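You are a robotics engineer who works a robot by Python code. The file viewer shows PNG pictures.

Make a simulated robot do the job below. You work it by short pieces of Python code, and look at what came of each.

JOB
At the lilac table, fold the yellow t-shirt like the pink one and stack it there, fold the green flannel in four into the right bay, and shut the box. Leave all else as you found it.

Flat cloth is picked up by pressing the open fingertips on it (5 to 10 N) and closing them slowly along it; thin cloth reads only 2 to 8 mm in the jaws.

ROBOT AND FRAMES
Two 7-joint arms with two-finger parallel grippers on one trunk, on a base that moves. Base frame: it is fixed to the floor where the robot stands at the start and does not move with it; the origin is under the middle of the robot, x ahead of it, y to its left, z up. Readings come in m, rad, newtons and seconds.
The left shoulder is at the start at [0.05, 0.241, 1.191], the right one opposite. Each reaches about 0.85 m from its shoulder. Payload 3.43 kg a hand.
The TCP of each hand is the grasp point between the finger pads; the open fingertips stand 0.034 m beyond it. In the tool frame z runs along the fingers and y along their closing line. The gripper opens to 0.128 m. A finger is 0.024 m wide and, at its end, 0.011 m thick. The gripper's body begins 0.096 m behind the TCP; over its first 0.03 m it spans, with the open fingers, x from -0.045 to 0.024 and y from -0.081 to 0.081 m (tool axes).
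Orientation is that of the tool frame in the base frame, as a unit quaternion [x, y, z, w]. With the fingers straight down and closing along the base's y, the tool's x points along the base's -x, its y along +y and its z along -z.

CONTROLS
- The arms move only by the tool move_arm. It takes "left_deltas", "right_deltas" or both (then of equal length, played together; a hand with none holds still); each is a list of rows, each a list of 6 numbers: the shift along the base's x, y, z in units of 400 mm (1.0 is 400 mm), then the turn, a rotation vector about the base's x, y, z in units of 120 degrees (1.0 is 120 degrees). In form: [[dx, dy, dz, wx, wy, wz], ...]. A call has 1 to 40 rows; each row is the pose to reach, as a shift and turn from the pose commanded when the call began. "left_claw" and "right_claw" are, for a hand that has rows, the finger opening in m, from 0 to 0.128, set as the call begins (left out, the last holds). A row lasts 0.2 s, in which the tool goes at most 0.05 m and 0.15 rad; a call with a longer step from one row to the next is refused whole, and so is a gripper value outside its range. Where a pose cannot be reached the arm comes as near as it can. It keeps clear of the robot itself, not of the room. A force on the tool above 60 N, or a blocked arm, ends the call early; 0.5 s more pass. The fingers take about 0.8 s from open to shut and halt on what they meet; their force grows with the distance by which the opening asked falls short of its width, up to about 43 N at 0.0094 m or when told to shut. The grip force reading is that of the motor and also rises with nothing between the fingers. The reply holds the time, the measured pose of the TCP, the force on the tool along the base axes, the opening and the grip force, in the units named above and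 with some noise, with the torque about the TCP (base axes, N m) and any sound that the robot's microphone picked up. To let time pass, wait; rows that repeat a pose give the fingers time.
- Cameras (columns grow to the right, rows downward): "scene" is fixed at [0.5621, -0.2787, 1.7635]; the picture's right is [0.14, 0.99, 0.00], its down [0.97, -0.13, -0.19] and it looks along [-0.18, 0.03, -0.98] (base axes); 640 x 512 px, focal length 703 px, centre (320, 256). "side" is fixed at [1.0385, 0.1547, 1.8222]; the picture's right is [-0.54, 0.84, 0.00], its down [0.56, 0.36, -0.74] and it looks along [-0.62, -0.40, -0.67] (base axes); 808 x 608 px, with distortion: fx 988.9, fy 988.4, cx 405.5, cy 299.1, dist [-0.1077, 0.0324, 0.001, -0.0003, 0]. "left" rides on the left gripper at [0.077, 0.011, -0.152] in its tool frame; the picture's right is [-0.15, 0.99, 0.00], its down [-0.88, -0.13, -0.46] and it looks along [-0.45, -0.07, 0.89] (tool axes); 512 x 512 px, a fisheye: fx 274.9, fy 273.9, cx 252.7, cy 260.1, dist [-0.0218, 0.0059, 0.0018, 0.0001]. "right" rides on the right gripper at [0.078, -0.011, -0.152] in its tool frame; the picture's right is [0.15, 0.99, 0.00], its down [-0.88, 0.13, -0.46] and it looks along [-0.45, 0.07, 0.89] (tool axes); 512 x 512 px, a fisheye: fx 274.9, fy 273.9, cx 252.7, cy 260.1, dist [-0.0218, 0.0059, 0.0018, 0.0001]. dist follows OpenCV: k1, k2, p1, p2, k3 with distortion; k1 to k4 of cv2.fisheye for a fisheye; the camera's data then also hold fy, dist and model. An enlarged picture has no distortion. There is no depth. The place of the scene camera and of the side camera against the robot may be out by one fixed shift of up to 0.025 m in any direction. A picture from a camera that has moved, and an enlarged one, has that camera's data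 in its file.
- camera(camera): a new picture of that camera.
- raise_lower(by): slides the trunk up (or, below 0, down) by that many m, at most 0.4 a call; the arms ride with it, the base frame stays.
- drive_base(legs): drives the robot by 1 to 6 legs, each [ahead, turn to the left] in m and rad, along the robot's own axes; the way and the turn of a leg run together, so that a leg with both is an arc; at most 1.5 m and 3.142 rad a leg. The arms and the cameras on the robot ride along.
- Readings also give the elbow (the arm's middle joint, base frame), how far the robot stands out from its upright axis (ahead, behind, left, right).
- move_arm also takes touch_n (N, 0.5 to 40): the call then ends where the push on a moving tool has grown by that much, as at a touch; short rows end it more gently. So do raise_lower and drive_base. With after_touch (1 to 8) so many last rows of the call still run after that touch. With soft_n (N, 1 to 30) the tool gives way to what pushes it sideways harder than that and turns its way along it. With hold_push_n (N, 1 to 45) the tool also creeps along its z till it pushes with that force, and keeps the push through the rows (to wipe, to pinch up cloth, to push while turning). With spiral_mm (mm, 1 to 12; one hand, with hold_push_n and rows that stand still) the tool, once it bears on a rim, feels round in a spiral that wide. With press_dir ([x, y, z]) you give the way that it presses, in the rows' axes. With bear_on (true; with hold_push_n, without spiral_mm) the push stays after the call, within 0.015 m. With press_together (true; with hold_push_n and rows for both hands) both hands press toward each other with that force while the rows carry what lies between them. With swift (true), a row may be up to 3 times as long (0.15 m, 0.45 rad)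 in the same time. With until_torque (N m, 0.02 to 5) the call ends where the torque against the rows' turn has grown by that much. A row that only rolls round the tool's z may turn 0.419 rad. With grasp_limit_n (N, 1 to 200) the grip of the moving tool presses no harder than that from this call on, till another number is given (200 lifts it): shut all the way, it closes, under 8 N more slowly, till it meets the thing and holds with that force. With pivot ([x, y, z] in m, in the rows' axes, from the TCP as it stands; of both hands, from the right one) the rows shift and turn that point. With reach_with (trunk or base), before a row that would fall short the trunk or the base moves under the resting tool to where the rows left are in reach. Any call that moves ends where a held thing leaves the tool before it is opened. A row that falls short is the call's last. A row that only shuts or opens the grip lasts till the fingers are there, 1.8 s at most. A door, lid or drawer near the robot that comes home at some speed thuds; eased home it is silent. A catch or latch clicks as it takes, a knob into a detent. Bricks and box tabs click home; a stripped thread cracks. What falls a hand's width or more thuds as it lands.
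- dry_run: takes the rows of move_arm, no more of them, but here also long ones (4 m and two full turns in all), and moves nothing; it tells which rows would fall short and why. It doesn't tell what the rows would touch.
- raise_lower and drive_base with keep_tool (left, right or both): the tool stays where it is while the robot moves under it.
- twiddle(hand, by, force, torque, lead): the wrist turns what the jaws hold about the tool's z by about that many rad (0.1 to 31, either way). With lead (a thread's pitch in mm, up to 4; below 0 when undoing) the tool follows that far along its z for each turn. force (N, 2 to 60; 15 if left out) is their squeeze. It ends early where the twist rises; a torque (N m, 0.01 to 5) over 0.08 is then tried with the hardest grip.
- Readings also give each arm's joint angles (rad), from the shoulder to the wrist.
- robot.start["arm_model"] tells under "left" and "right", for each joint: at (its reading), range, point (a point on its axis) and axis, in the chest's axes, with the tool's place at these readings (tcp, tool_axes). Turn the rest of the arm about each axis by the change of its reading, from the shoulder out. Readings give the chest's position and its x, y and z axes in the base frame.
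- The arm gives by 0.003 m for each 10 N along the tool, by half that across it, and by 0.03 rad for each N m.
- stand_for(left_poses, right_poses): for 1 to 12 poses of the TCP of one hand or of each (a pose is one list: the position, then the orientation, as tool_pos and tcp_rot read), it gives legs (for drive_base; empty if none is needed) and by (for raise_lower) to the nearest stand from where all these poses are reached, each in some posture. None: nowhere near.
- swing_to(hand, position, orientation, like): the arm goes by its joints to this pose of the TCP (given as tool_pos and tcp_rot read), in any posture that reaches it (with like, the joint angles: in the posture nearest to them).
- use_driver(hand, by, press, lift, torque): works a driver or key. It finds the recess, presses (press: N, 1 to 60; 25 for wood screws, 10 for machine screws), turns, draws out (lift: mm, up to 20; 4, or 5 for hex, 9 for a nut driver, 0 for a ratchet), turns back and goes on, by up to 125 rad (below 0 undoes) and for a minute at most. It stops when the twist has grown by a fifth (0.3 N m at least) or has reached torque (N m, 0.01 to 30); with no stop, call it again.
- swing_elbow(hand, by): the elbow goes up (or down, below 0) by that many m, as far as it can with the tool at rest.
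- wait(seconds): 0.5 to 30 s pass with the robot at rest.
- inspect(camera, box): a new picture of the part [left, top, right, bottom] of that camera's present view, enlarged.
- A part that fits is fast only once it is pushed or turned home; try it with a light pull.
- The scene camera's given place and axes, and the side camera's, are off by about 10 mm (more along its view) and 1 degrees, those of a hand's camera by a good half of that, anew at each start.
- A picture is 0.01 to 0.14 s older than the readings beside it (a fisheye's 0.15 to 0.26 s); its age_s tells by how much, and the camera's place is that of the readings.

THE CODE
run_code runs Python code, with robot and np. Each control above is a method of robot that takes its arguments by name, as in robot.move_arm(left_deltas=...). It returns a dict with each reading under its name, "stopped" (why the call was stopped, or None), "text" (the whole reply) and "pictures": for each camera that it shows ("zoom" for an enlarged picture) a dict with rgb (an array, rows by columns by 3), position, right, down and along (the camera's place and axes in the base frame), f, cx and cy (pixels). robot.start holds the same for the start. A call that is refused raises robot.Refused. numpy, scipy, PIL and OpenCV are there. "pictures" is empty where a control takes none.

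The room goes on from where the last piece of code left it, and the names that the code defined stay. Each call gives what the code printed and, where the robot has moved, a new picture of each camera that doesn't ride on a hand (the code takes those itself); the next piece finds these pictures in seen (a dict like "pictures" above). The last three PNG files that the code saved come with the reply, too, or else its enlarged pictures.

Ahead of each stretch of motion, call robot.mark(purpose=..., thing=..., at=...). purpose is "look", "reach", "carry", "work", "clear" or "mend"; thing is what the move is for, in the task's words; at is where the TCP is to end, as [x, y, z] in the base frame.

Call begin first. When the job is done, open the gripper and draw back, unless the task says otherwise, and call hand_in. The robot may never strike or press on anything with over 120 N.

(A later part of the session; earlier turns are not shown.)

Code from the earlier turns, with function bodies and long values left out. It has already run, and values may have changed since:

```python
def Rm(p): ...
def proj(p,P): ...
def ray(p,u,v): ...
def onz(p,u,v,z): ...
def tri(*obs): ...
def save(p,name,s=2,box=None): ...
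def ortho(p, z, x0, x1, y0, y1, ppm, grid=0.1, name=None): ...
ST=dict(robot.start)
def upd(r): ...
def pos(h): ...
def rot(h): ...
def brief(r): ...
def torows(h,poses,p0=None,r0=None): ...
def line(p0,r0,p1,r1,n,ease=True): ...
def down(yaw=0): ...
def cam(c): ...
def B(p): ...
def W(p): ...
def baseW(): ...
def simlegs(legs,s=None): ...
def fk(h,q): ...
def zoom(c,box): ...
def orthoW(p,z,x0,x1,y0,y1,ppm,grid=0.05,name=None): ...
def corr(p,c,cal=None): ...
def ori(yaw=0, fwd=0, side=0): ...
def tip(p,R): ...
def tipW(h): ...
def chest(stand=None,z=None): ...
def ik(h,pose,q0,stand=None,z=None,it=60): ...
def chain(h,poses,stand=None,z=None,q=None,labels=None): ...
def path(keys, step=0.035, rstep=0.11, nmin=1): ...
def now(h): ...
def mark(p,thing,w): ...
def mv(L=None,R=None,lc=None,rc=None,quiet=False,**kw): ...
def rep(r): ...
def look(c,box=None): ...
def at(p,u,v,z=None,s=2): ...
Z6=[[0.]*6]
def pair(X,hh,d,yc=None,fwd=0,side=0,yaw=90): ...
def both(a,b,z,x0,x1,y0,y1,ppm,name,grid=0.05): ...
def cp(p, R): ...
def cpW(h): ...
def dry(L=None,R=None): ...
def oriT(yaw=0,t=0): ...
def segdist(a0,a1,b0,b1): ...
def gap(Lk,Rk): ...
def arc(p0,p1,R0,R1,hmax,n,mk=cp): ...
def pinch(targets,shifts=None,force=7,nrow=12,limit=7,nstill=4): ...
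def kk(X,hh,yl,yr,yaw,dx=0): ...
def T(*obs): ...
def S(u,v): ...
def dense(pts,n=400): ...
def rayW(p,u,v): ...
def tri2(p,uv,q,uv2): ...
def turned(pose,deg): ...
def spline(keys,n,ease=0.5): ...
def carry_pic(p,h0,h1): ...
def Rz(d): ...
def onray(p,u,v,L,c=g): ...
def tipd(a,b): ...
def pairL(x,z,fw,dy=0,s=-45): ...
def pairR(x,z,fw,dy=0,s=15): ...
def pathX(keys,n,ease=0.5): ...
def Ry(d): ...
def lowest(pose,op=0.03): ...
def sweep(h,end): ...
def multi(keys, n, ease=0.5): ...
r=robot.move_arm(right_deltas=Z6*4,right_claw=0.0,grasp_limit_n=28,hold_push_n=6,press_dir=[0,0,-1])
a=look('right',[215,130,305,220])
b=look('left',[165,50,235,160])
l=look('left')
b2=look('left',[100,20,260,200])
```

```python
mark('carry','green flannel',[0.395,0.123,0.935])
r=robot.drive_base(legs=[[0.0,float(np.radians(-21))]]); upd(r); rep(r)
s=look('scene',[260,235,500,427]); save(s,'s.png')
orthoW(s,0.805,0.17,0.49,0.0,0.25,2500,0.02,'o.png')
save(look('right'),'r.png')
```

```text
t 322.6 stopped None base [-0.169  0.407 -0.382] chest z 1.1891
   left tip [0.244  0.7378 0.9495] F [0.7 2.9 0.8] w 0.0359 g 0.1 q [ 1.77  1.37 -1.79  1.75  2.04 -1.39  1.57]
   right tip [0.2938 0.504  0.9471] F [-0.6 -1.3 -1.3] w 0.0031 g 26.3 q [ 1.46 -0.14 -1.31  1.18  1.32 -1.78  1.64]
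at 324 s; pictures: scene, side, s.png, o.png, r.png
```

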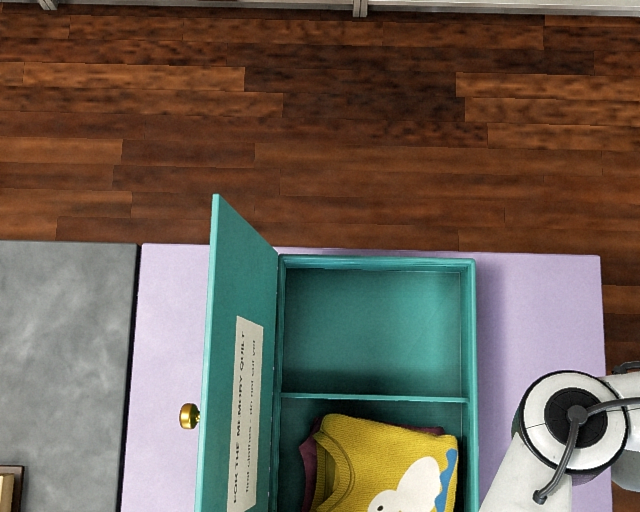

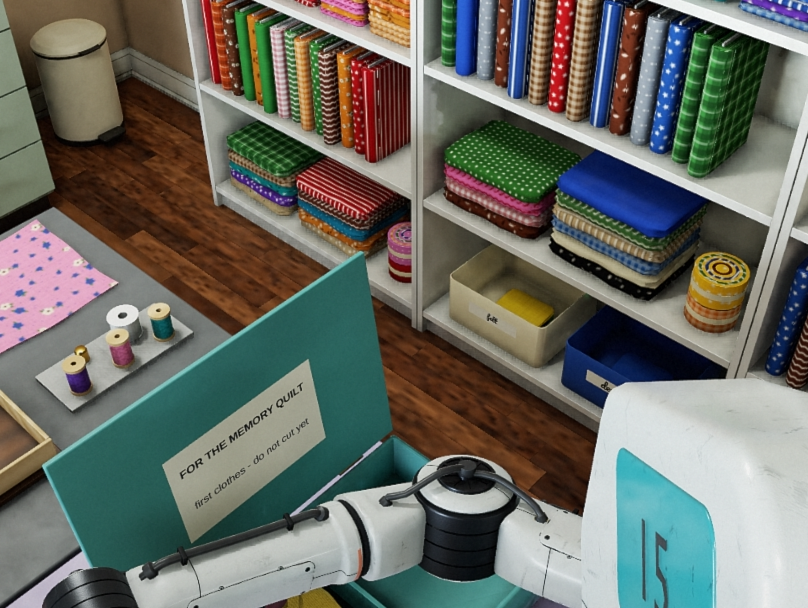

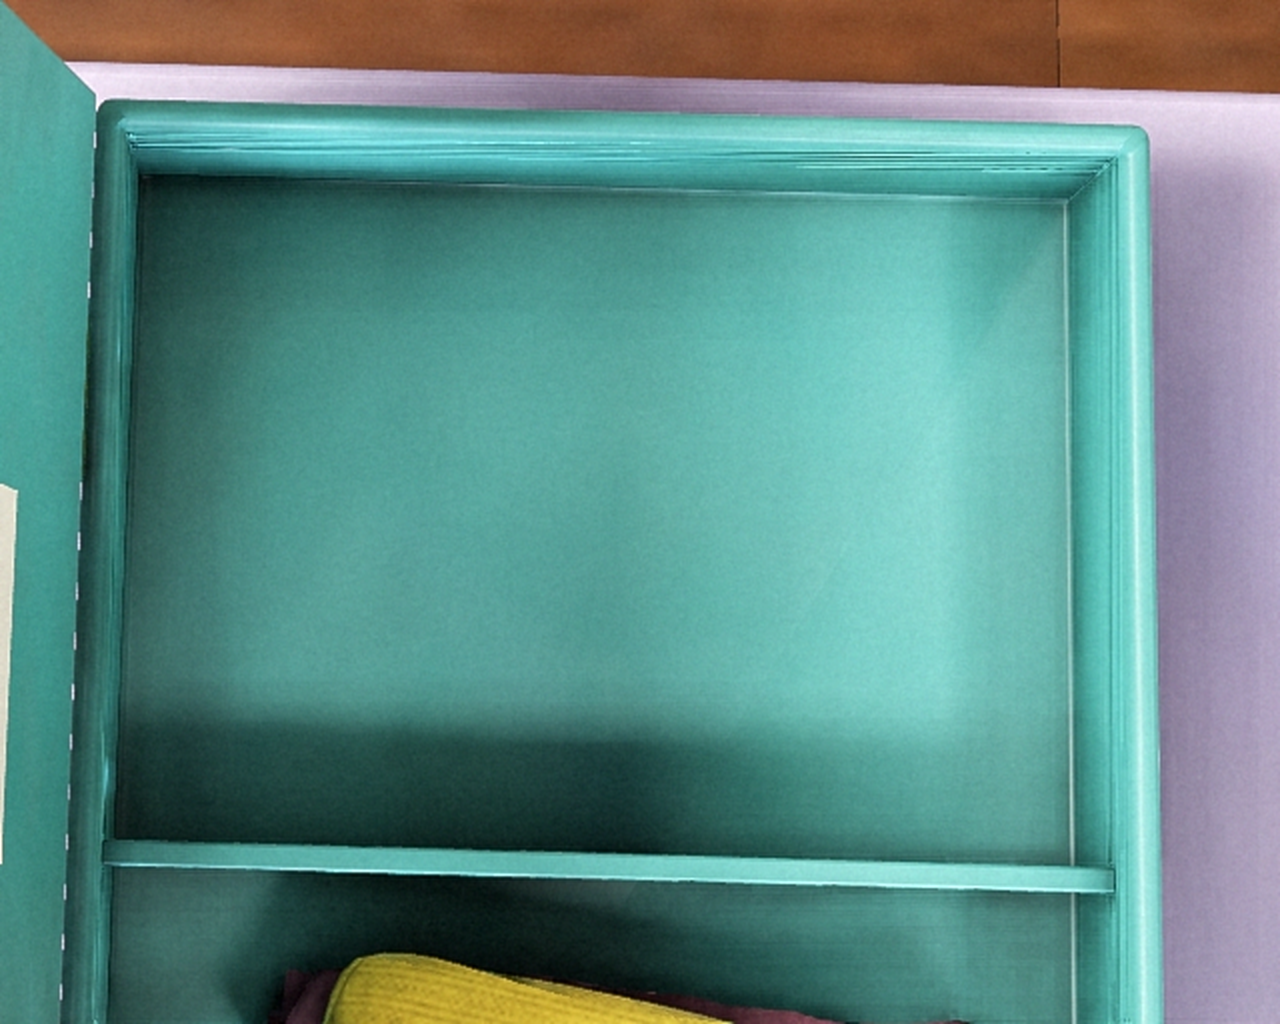

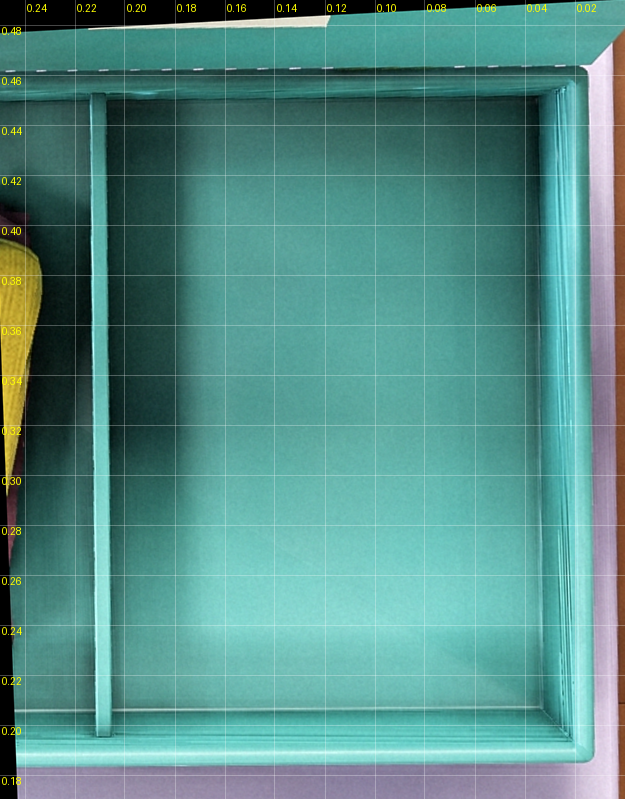

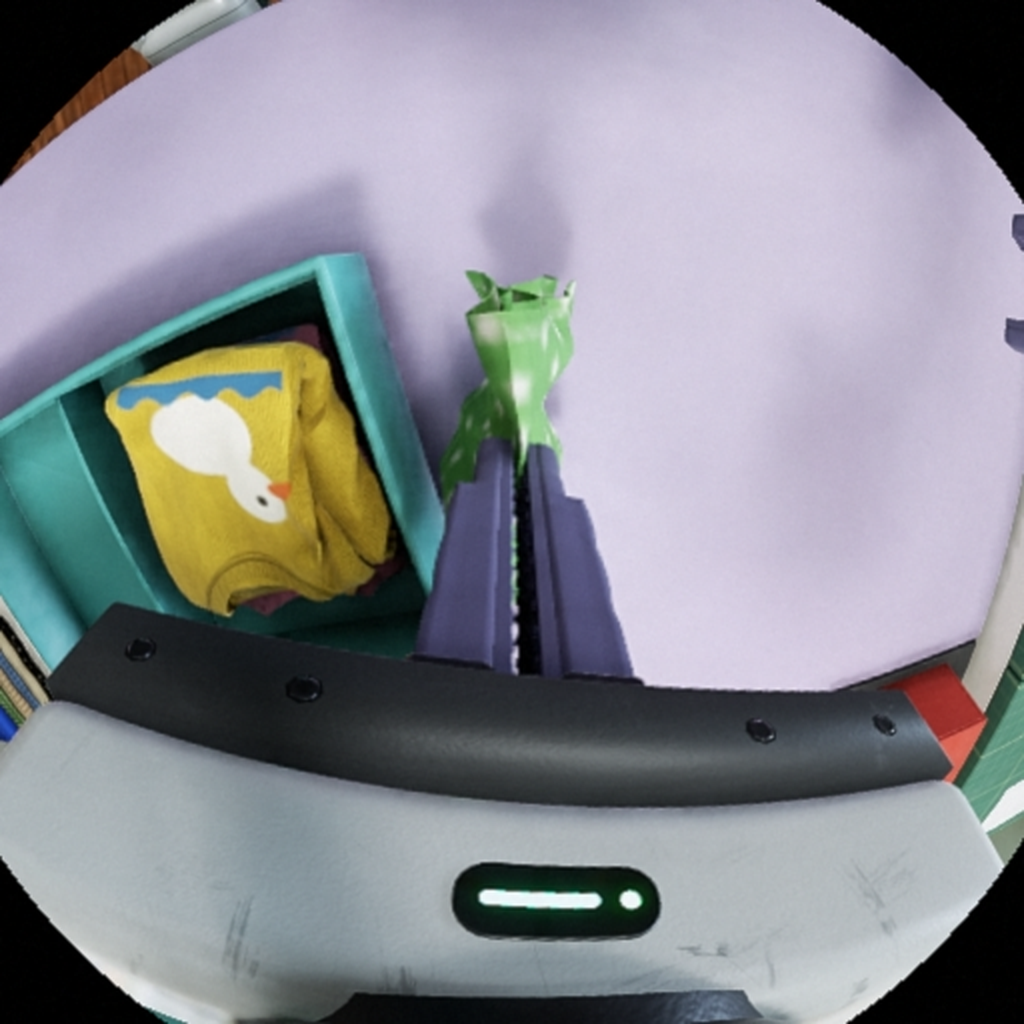

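```python
def lidgap(pose,hw=0.1):
    pts=[[x,y,z] for x in(-0.05,0.03) for y in(-hw,hw) for z in(-0.096,-0.15)]+[[0.1,y,-0.15] for y in(-0.04,0.02)]
    P=np.array([W(pose[0]+pose[1].apply(p)) for p in pts])
    return round(float(np.min(0.462+(np.minimum(P[:,2],1.142)-0.87)*0.123-P[:,0])),3)
Rk=spline([now('right'),tip([0.29,0.495,1.0],ori(-6,3,0)),tip([0.29,0.43,1.035],ori(22,6,0)),tip([0.315,0.27,1.035],ori(62,12,0)),tip([0.365,0.135,1.02],ori(88,21,0)),tip([0.392,0.123,0.955],ori(90,25,0))],36,ease=0.6)
print([lidgap(p) for p in Rk[::3]+Rk[-1:]])
chain('right',Rk[5::6]+[tip([0.275,0.123,0.83],ori(90,28,0))])
if dry(None,Rk):
    mv(None,Rk)
    a=look('right',[150,90,360,300]); save(a,'a.png')
    s=look('scene',[260,235,500,427]); save(s,'s.png')
    sd=look('side',[280,380,560,608]); save(sd,'sd.png',s=1)
```

```text
[0.119, 0.135, 0.157, 0.152, 0.133, 0.117, 0.105, 0.098, 0.091, 0.084, 0.08, 0.071, 0.064]
r 0 [ 1.77 -0.08 -1.58  1.23  1.72 -1.6   1.43] err 0.000 elbow [0.18 0.21 1.25]
r 1 [ 1.92  0.12 -1.65  1.46  1.83 -1.55  0.98] err 0.000 elbow [0.17 0.15 1.3 ]
r 2 [ 1.97  0.42 -1.71  1.71  1.77 -1.51  0.46] err 0.000 elbow [0.15 0.06 1.3 ]
r 3 [ 1.96  0.76 -1.72  1.85  1.64 -1.49 -0.15] err 0.000 elbow [ 0.1  -0.03  1.28]
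r 4 [ 1.87  0.98 -1.68  1.85  1.49 -1.42 -0.65] err 0.000 elbow [ 0.06 -0.08  1.24]
r 5 [ 1.66  1.01 -1.65  1.84  1.28 -1.27 -0.69] err 0.000 elbow [ 0.06 -0.08  1.2 ]
r 6 [ 1.24  1.24 -1.67  2.25  0.75 -1.11 -0.35] err 0.000 elbow [-0.01 -0.12  1.15]
dry: every row is in reach
t 331.8 stopped None base [-0.169  0.407 -0.382] chest z 1.1873
   left tip [0.2441 0.7379 0.9493] F [1.4 1.6 1.5] w 0.0359 g 0.0 q [ 1.77  1.37 -1.79  1.75  2.04 -1.4   1.57]
   right tip [0.3919 0.1232 0.955 ] F [-0.1 -1.7  0.6] w 0.0031 g 26.2 q [ 1.48  1.   -1.41  1.84  1.22 -1.36 -0.72]
   * right joints allow a turn about the tool's z of [3.84, -2.269]
at 335 s; pictures: scene, side, a.png, s.png, sd.png
```

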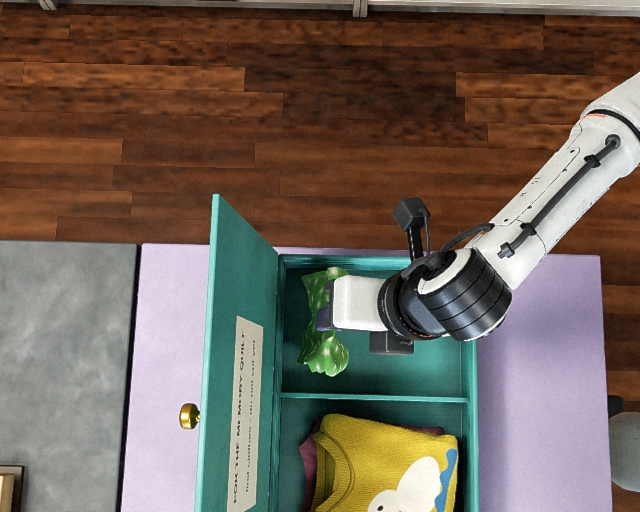

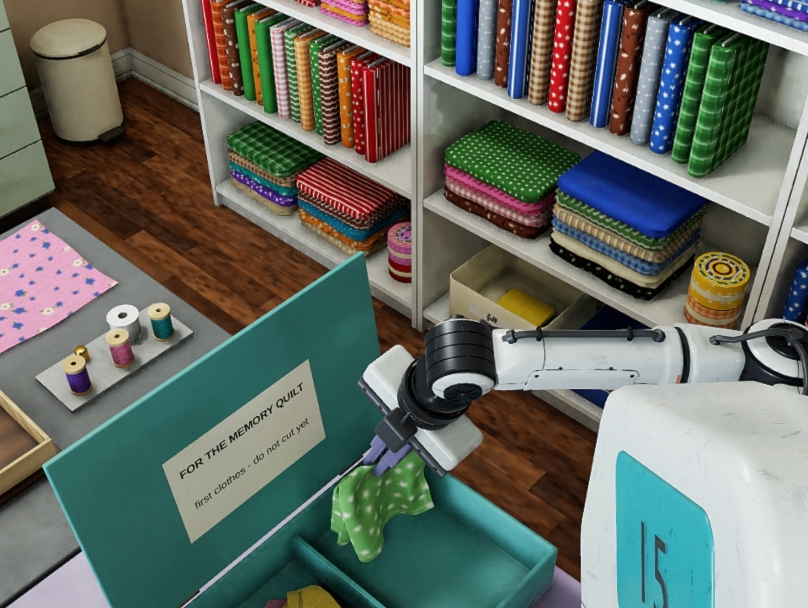

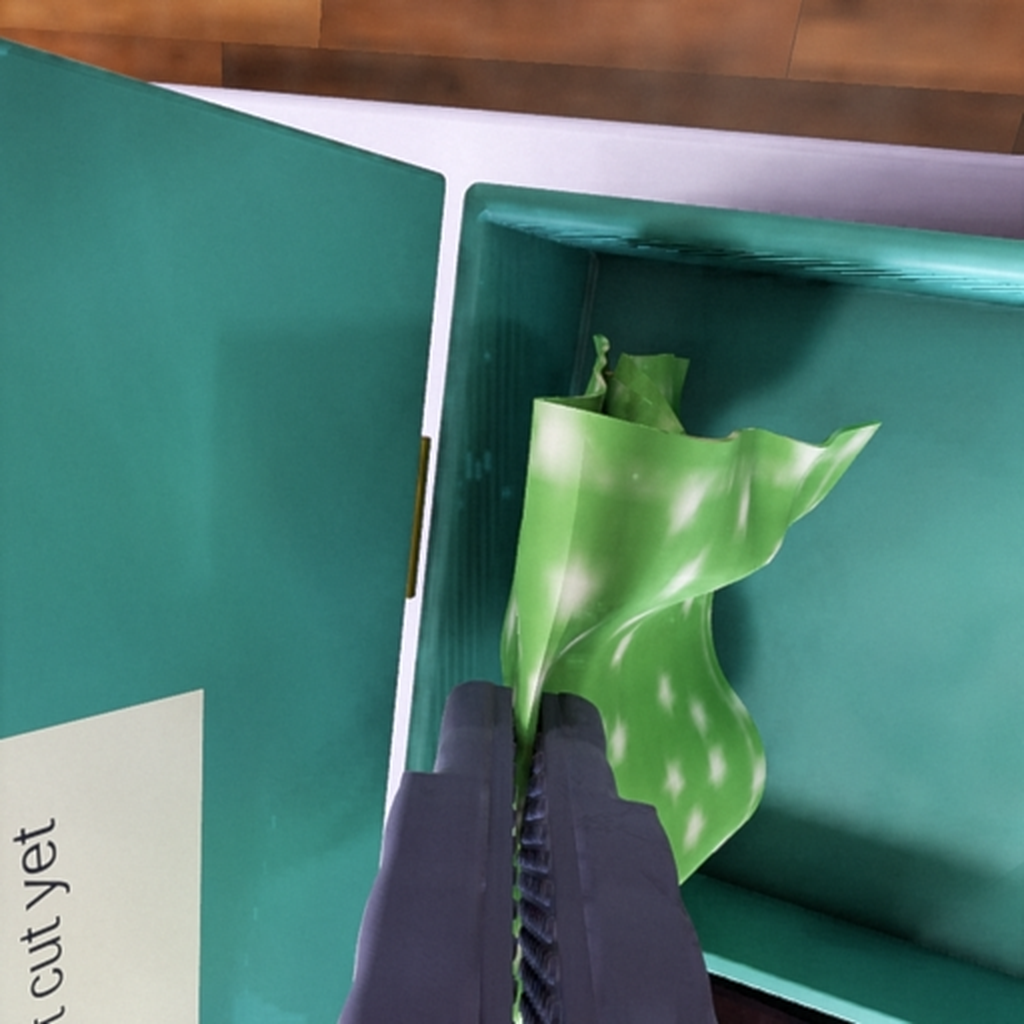

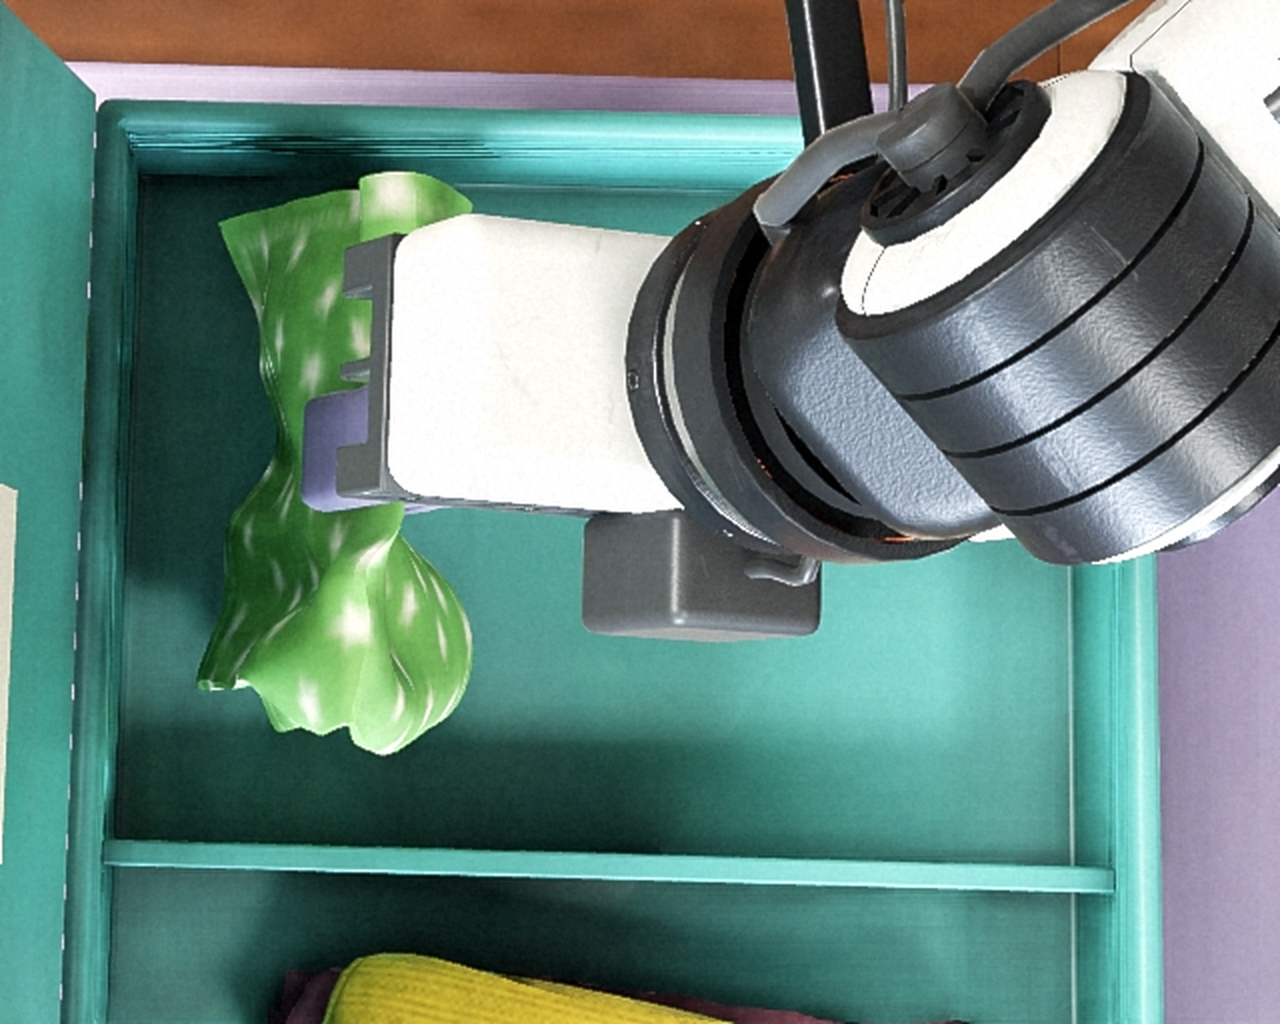

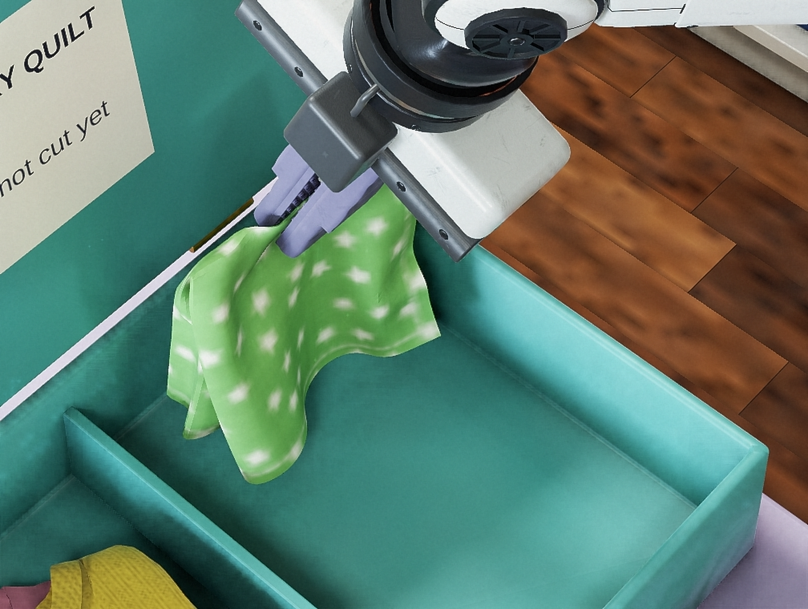

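```python
print('D',T((a,880,423),(sd,880,670)))
print('fold end',T((s,385,752),(sd,510,966)))
print('trail end',T((s,200,687),(sd,336,796)))
print('C',T((s,220,222),(a,600,337)))
```

```text
D (array([0.357 , 0.0647, 0.8409]), [0.002, 0.002])
fold end (array([0.3758, 0.1769, 0.8228]), [0.0089, 0.0089])
trail end (array([0.428 , 0.1692, 0.8298]), [0.0007, 0.0007])
C (array([0.427 , 0.0564, 0.854 ]), [0.0008, 0.0008])
at 335 s; pictures: none, as the robot has not moved
```

```python
R25=ori(90,25,0)
Rk=spline([now('right'),tip([0.411,0.124,0.944],R25)],5,ease=0.8)
Rk+=spline([Rk[-1],tip([0.396,0.124,0.929],R25),tip([0.36,0.124,0.915],R25),tip([0.338,0.124,0.901],R25)],12,ease=0.5)
print(min(lidgap(p) for p in Rk))
if dry(None,Rk):
    mark('carry','green flannel',[0.275,0.124,0.836])
    mv(None,Rk)
    a=look('right',[150,120,360,330]); save(a,'a.png')
    s=look('scene',[260,235,500,427]); save(s,'s.png')
    sd=look('side',[280,380,560,608]); save(sd,'sd.png',s=1)
```

```text
0.044
dry: every row is in reach
t 342.6 stopped None base [-0.169  0.407 -0.382] chest z 1.1873
   left tip [0.244  0.7379 0.9493] F [1.3 1.5 1.5] w 0.0359 g 0.0 q [ 1.77  1.37 -1.79  1.75  2.04 -1.4   1.57]
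   right tip [0.3382 0.1236 0.9007] F [ 1.  -0.5  1.2] w 0.0031 g 25.6 q [ 1.35  1.12 -1.45  2.05  1.09 -1.29 -0.59]
   * right joints allow a turn about the tool's z of [3.665, -2.443]
at 343 s; pictures: scene, side, a.png, s.png, sd.png
```

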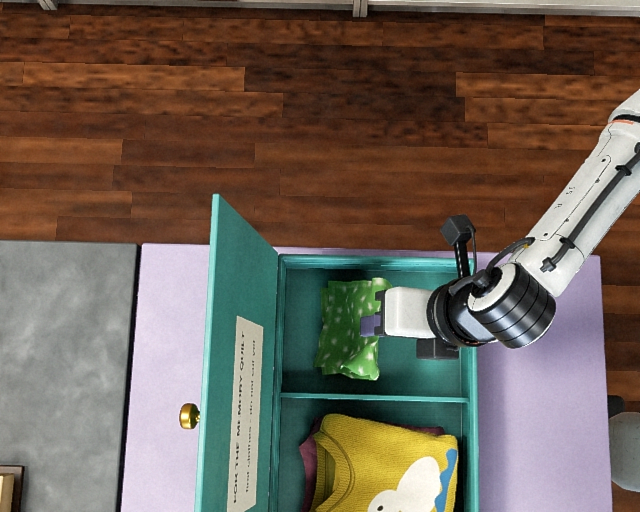

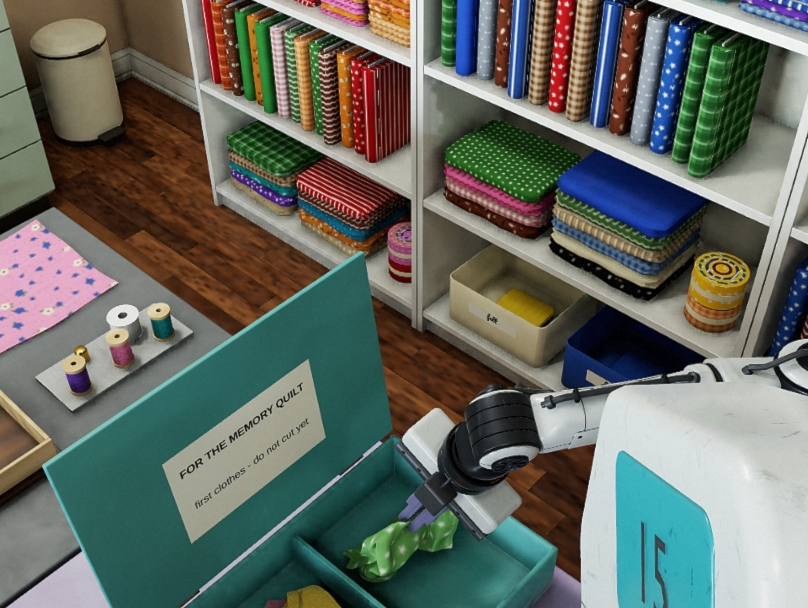

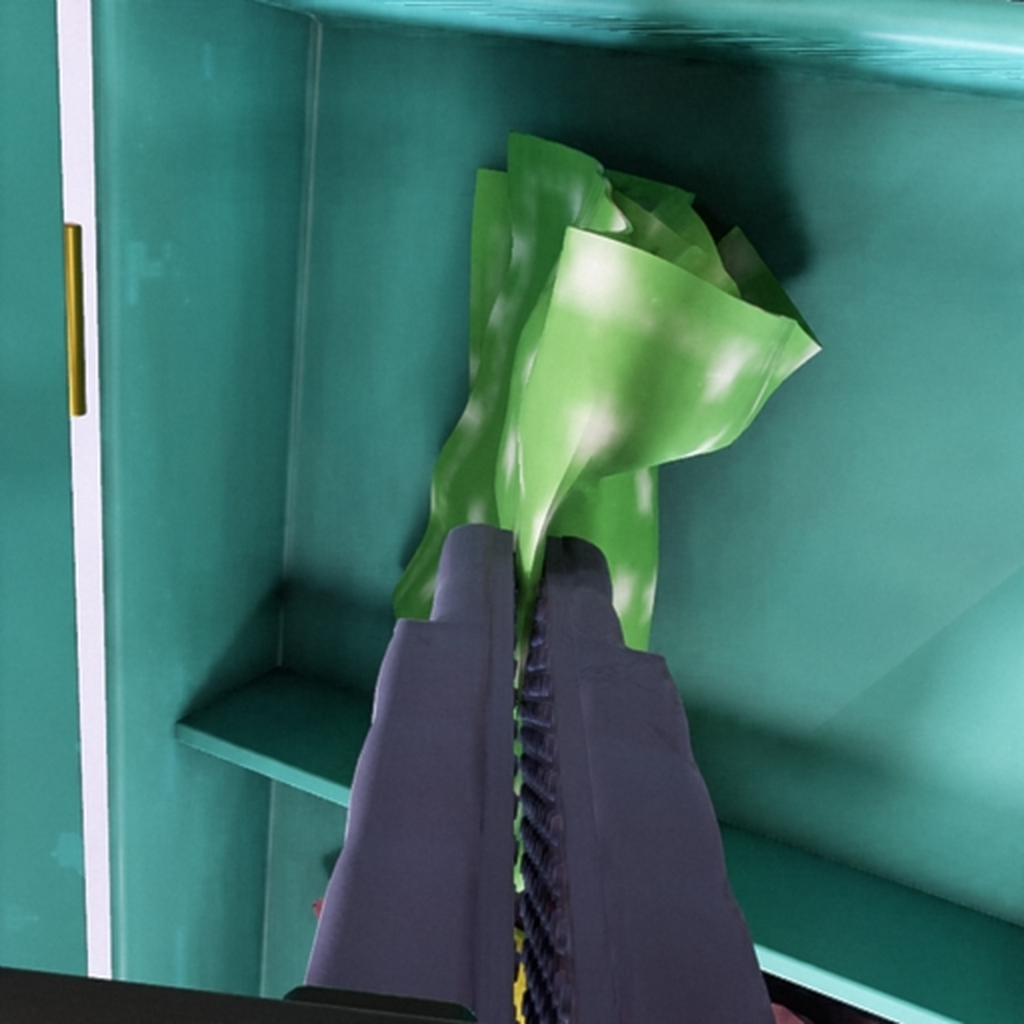

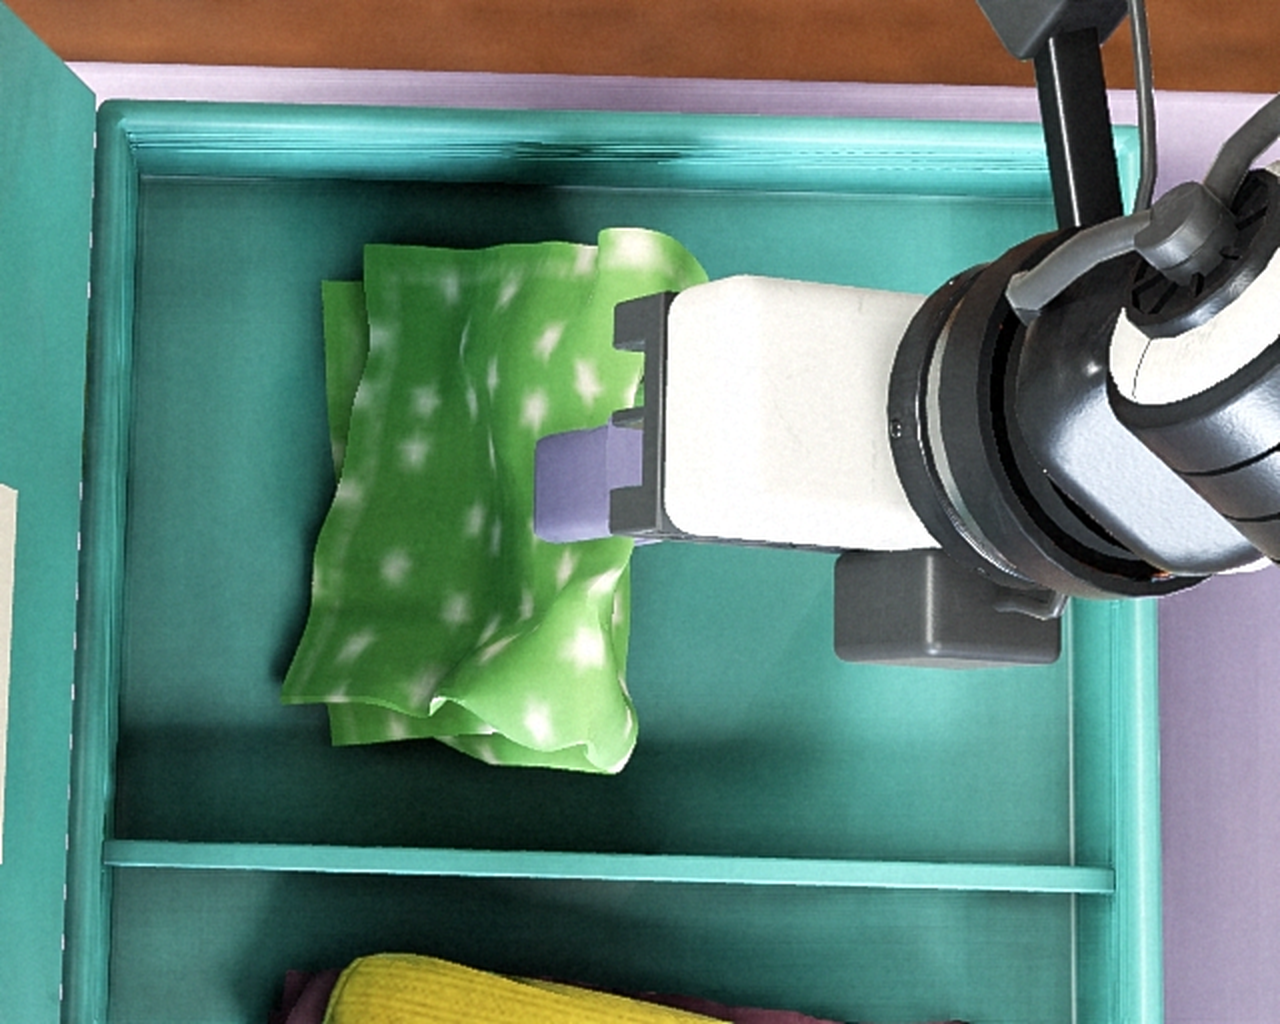

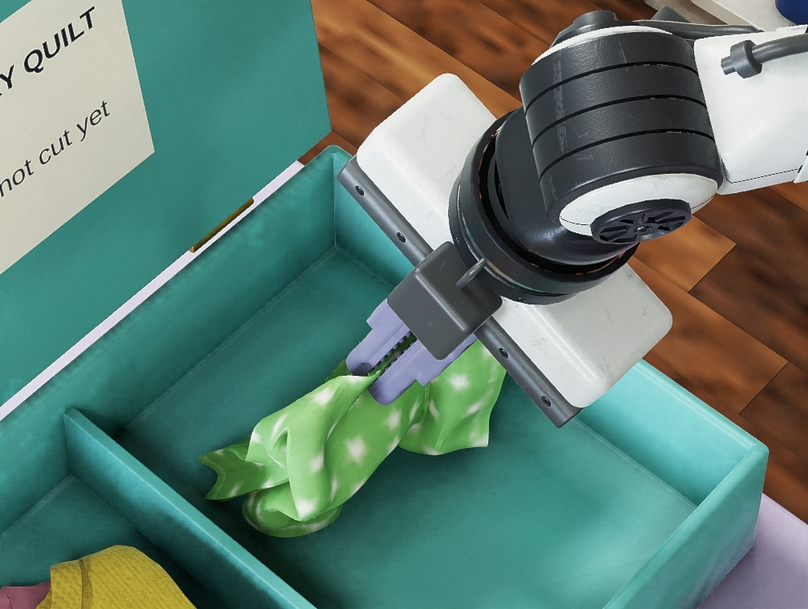

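```python
Rk=spline([now('right'),tip([0.305,0.124,0.874],ori(90,28,0)),tip([0.272,0.124,0.838],ori(90,30,0))],12,ease=0.5)
if dry(None,Rk):
    mv(None,Rk)
    a=look('right',[130,150,340,360]); save(a,'a.png')
    s=look('scene',[260,235,500,427]); save(s,'s.png')
    sd=look('side',[330,470,520,608]); save(sd,'sd.png',s=1)
```

```text
dry: every row is in reach
t 345.6 stopped None base [-0.169  0.407 -0.382] chest z 1.1873
   left tip [0.244  0.7379 0.9494] F [1.1 1.5 1.4] w 0.0359 g 0.1 q [ 1.77  1.37 -1.79  1.75  2.04 -1.4   1.57]
   right tip [0.2718 0.1241 0.8382] F [ 2.1 -2.  -1.1] w 0.0031 g 26.1 q [ 1.13  1.26 -1.55  2.3   0.71 -1.15 -0.35]
   * right joints allow a turn about the tool's z of [3.491, -2.793]
at 346 s; pictures: scene, side, a.png, s.png, sd.png
```

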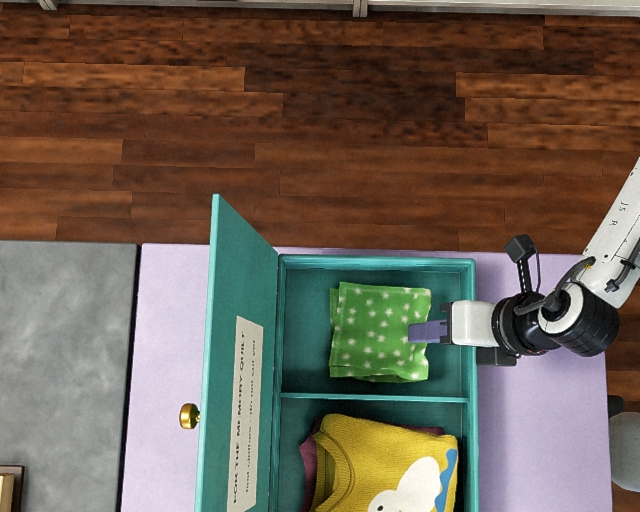

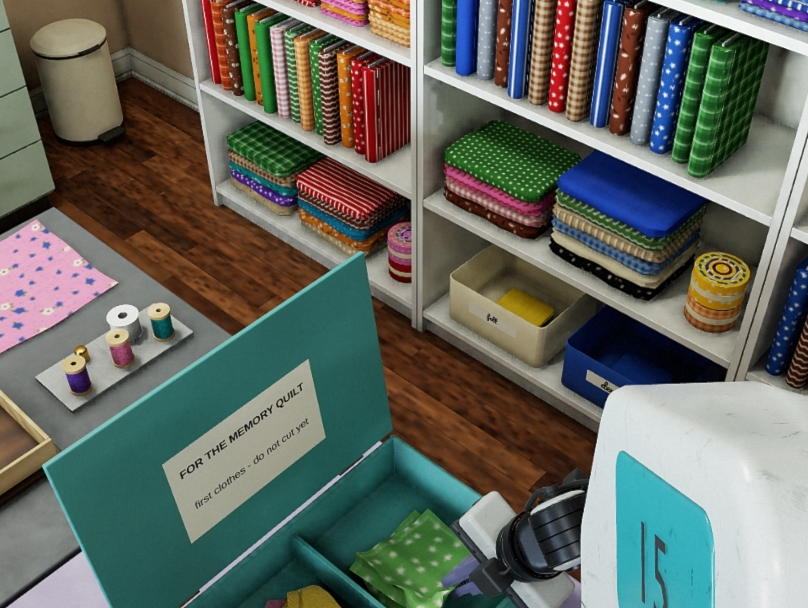

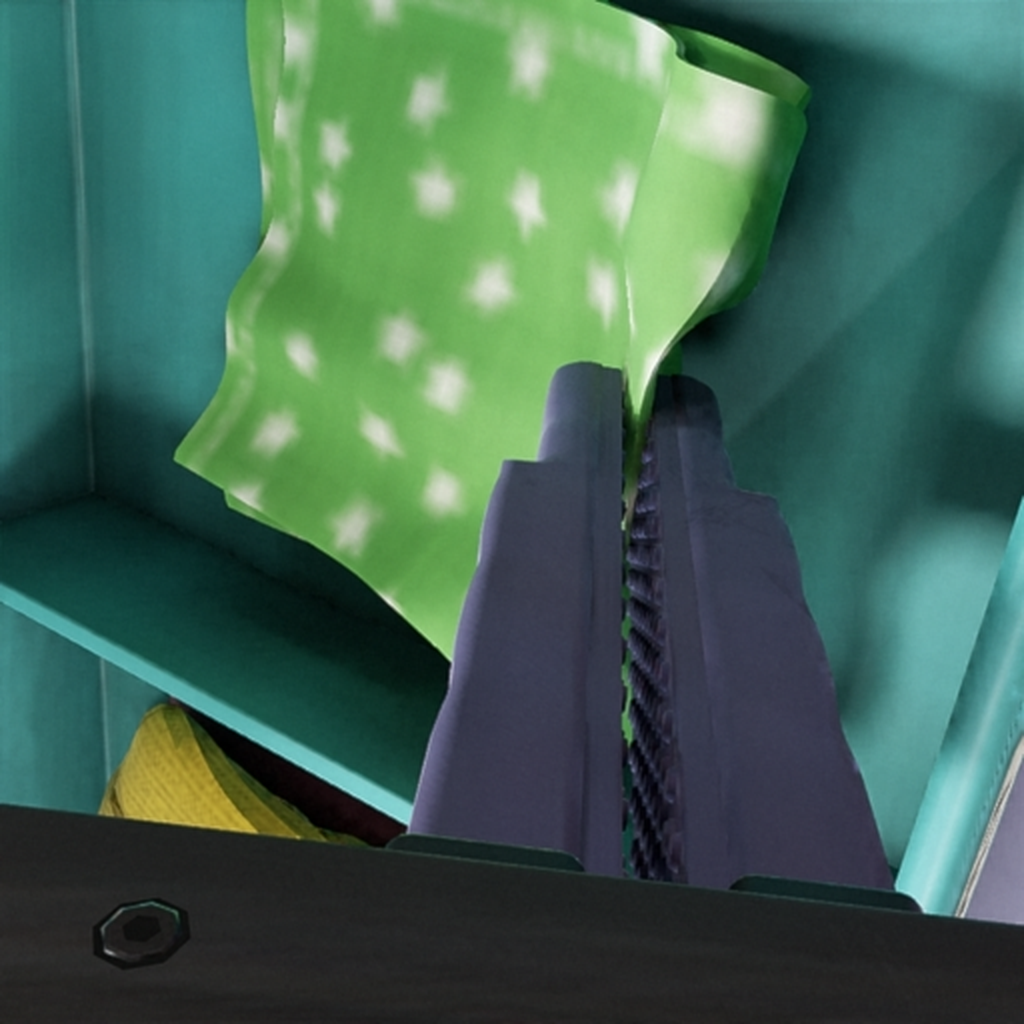

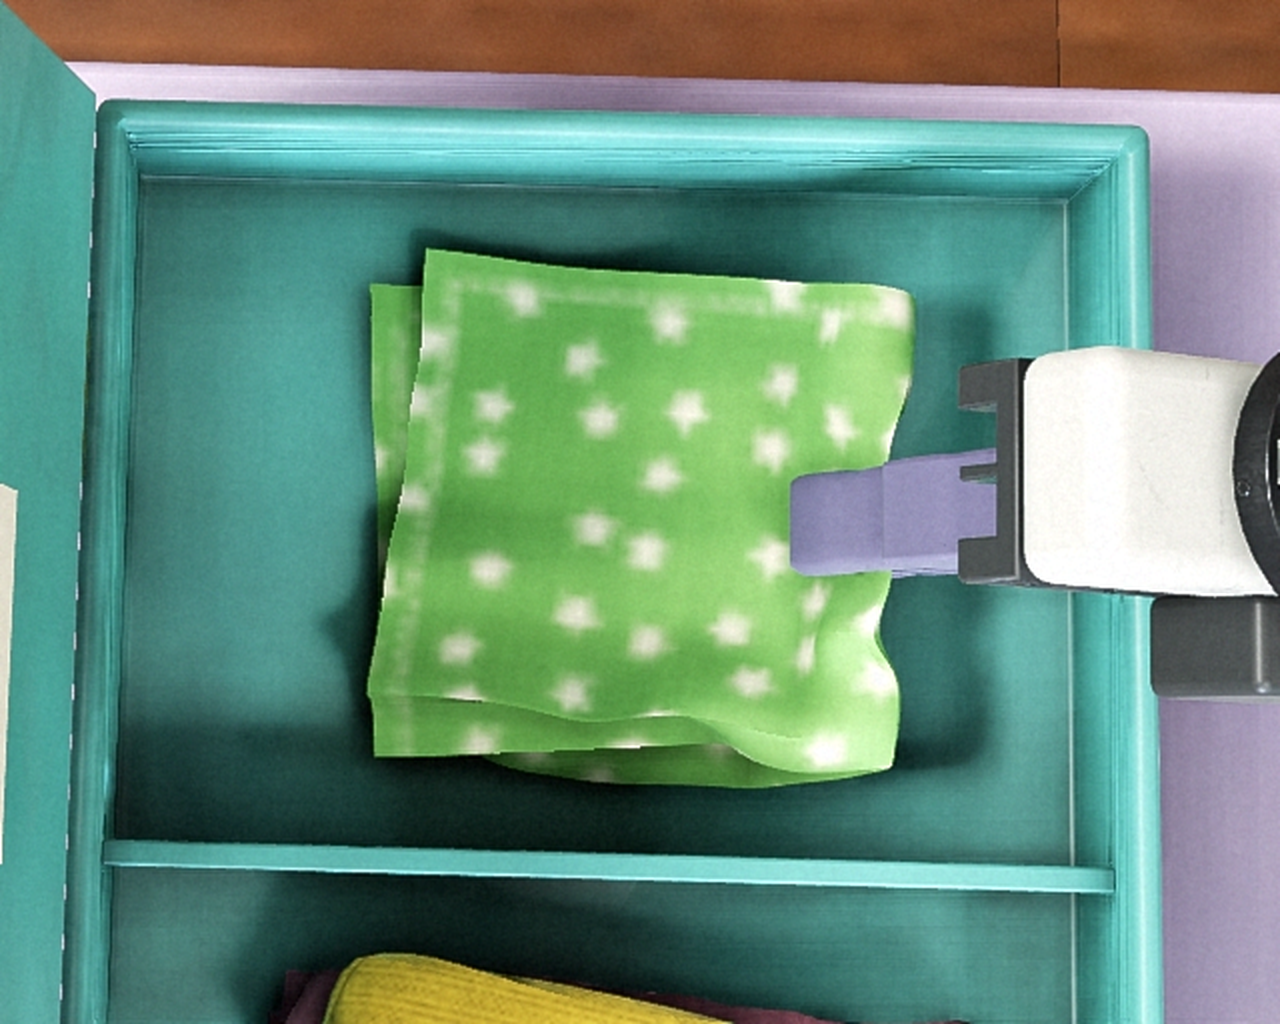

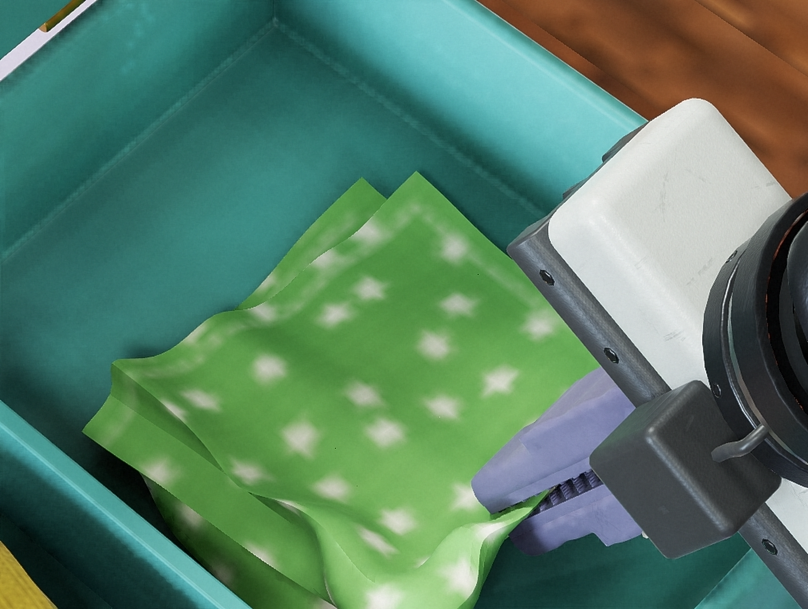

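```python
k1=tip([0.270,0.124,0.838],ori(90,28,0))
Rk=line(*now('right'),*k1,3)
Rk+=spline([k1,tip([0.255,0.124,0.848],ori(90,20,0)),tip([0.243,0.124,0.868],ori(90,14,0)),tip([0.25,0.126,0.91],ori(90,10,0))],10,ease=0.4)
def wallgap(pose,op=0.026):
    pts=[[0,y*(op/2+t),z] for y in(-1,1) for t,z in((0.011,0.034),(0.012,0.005),(0.017,0.0),(0.02,-0.03),(0.022,-0.06))]
    P=np.array([W(pose[0]+pose[1].apply(p)) for p in pts]); P=P[P[:,2]<0.874]
    return round(float(P[:,0].min()-0.207),3) if len(P) else None
print([wallgap(p) for p in Rk])
if dry(None,Rk):
    mark('clear','green flannel',[0.25,0.126,0.91])
    mv(None,Rk,rc=0.026)
    a=look('right',[130,130,340,340]); save(a,'a.png')
    s=look('scene',[260,235,500,427]); save(s,'s.png')
    sd=look('side',[330,470,520,608]); save(sd,'sd.png',s=1)
```

```text
[0.022, 0.021, 0.021, 0.017, 0.013, 0.009, 0.011, 0.015, 0.013, None, None, None, None]
dry: every row is in reach
t 348.7 stopped None base [-0.169  0.407 -0.382] chest z 1.1891
   left tip [0.2439 0.7378 0.9494] F [0.5 2.1 0.6] w 0.0359 g 0.1 q [ 1.77  1.37 -1.79  1.75  2.04 -1.39  1.57]
   right tip [0.25   0.1261 0.9105] F [-1.  -1.6 -2.5] w 0.0261 g 0.0 q [ 1.4   1.17 -1.42  2.15  1.36 -1.5  -0.6 ]
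   * right joints allow a turn about the tool's z of [3.491, -2.269]
at 349 s; pictures: scene, side, a.png, s.png, sd.png
```

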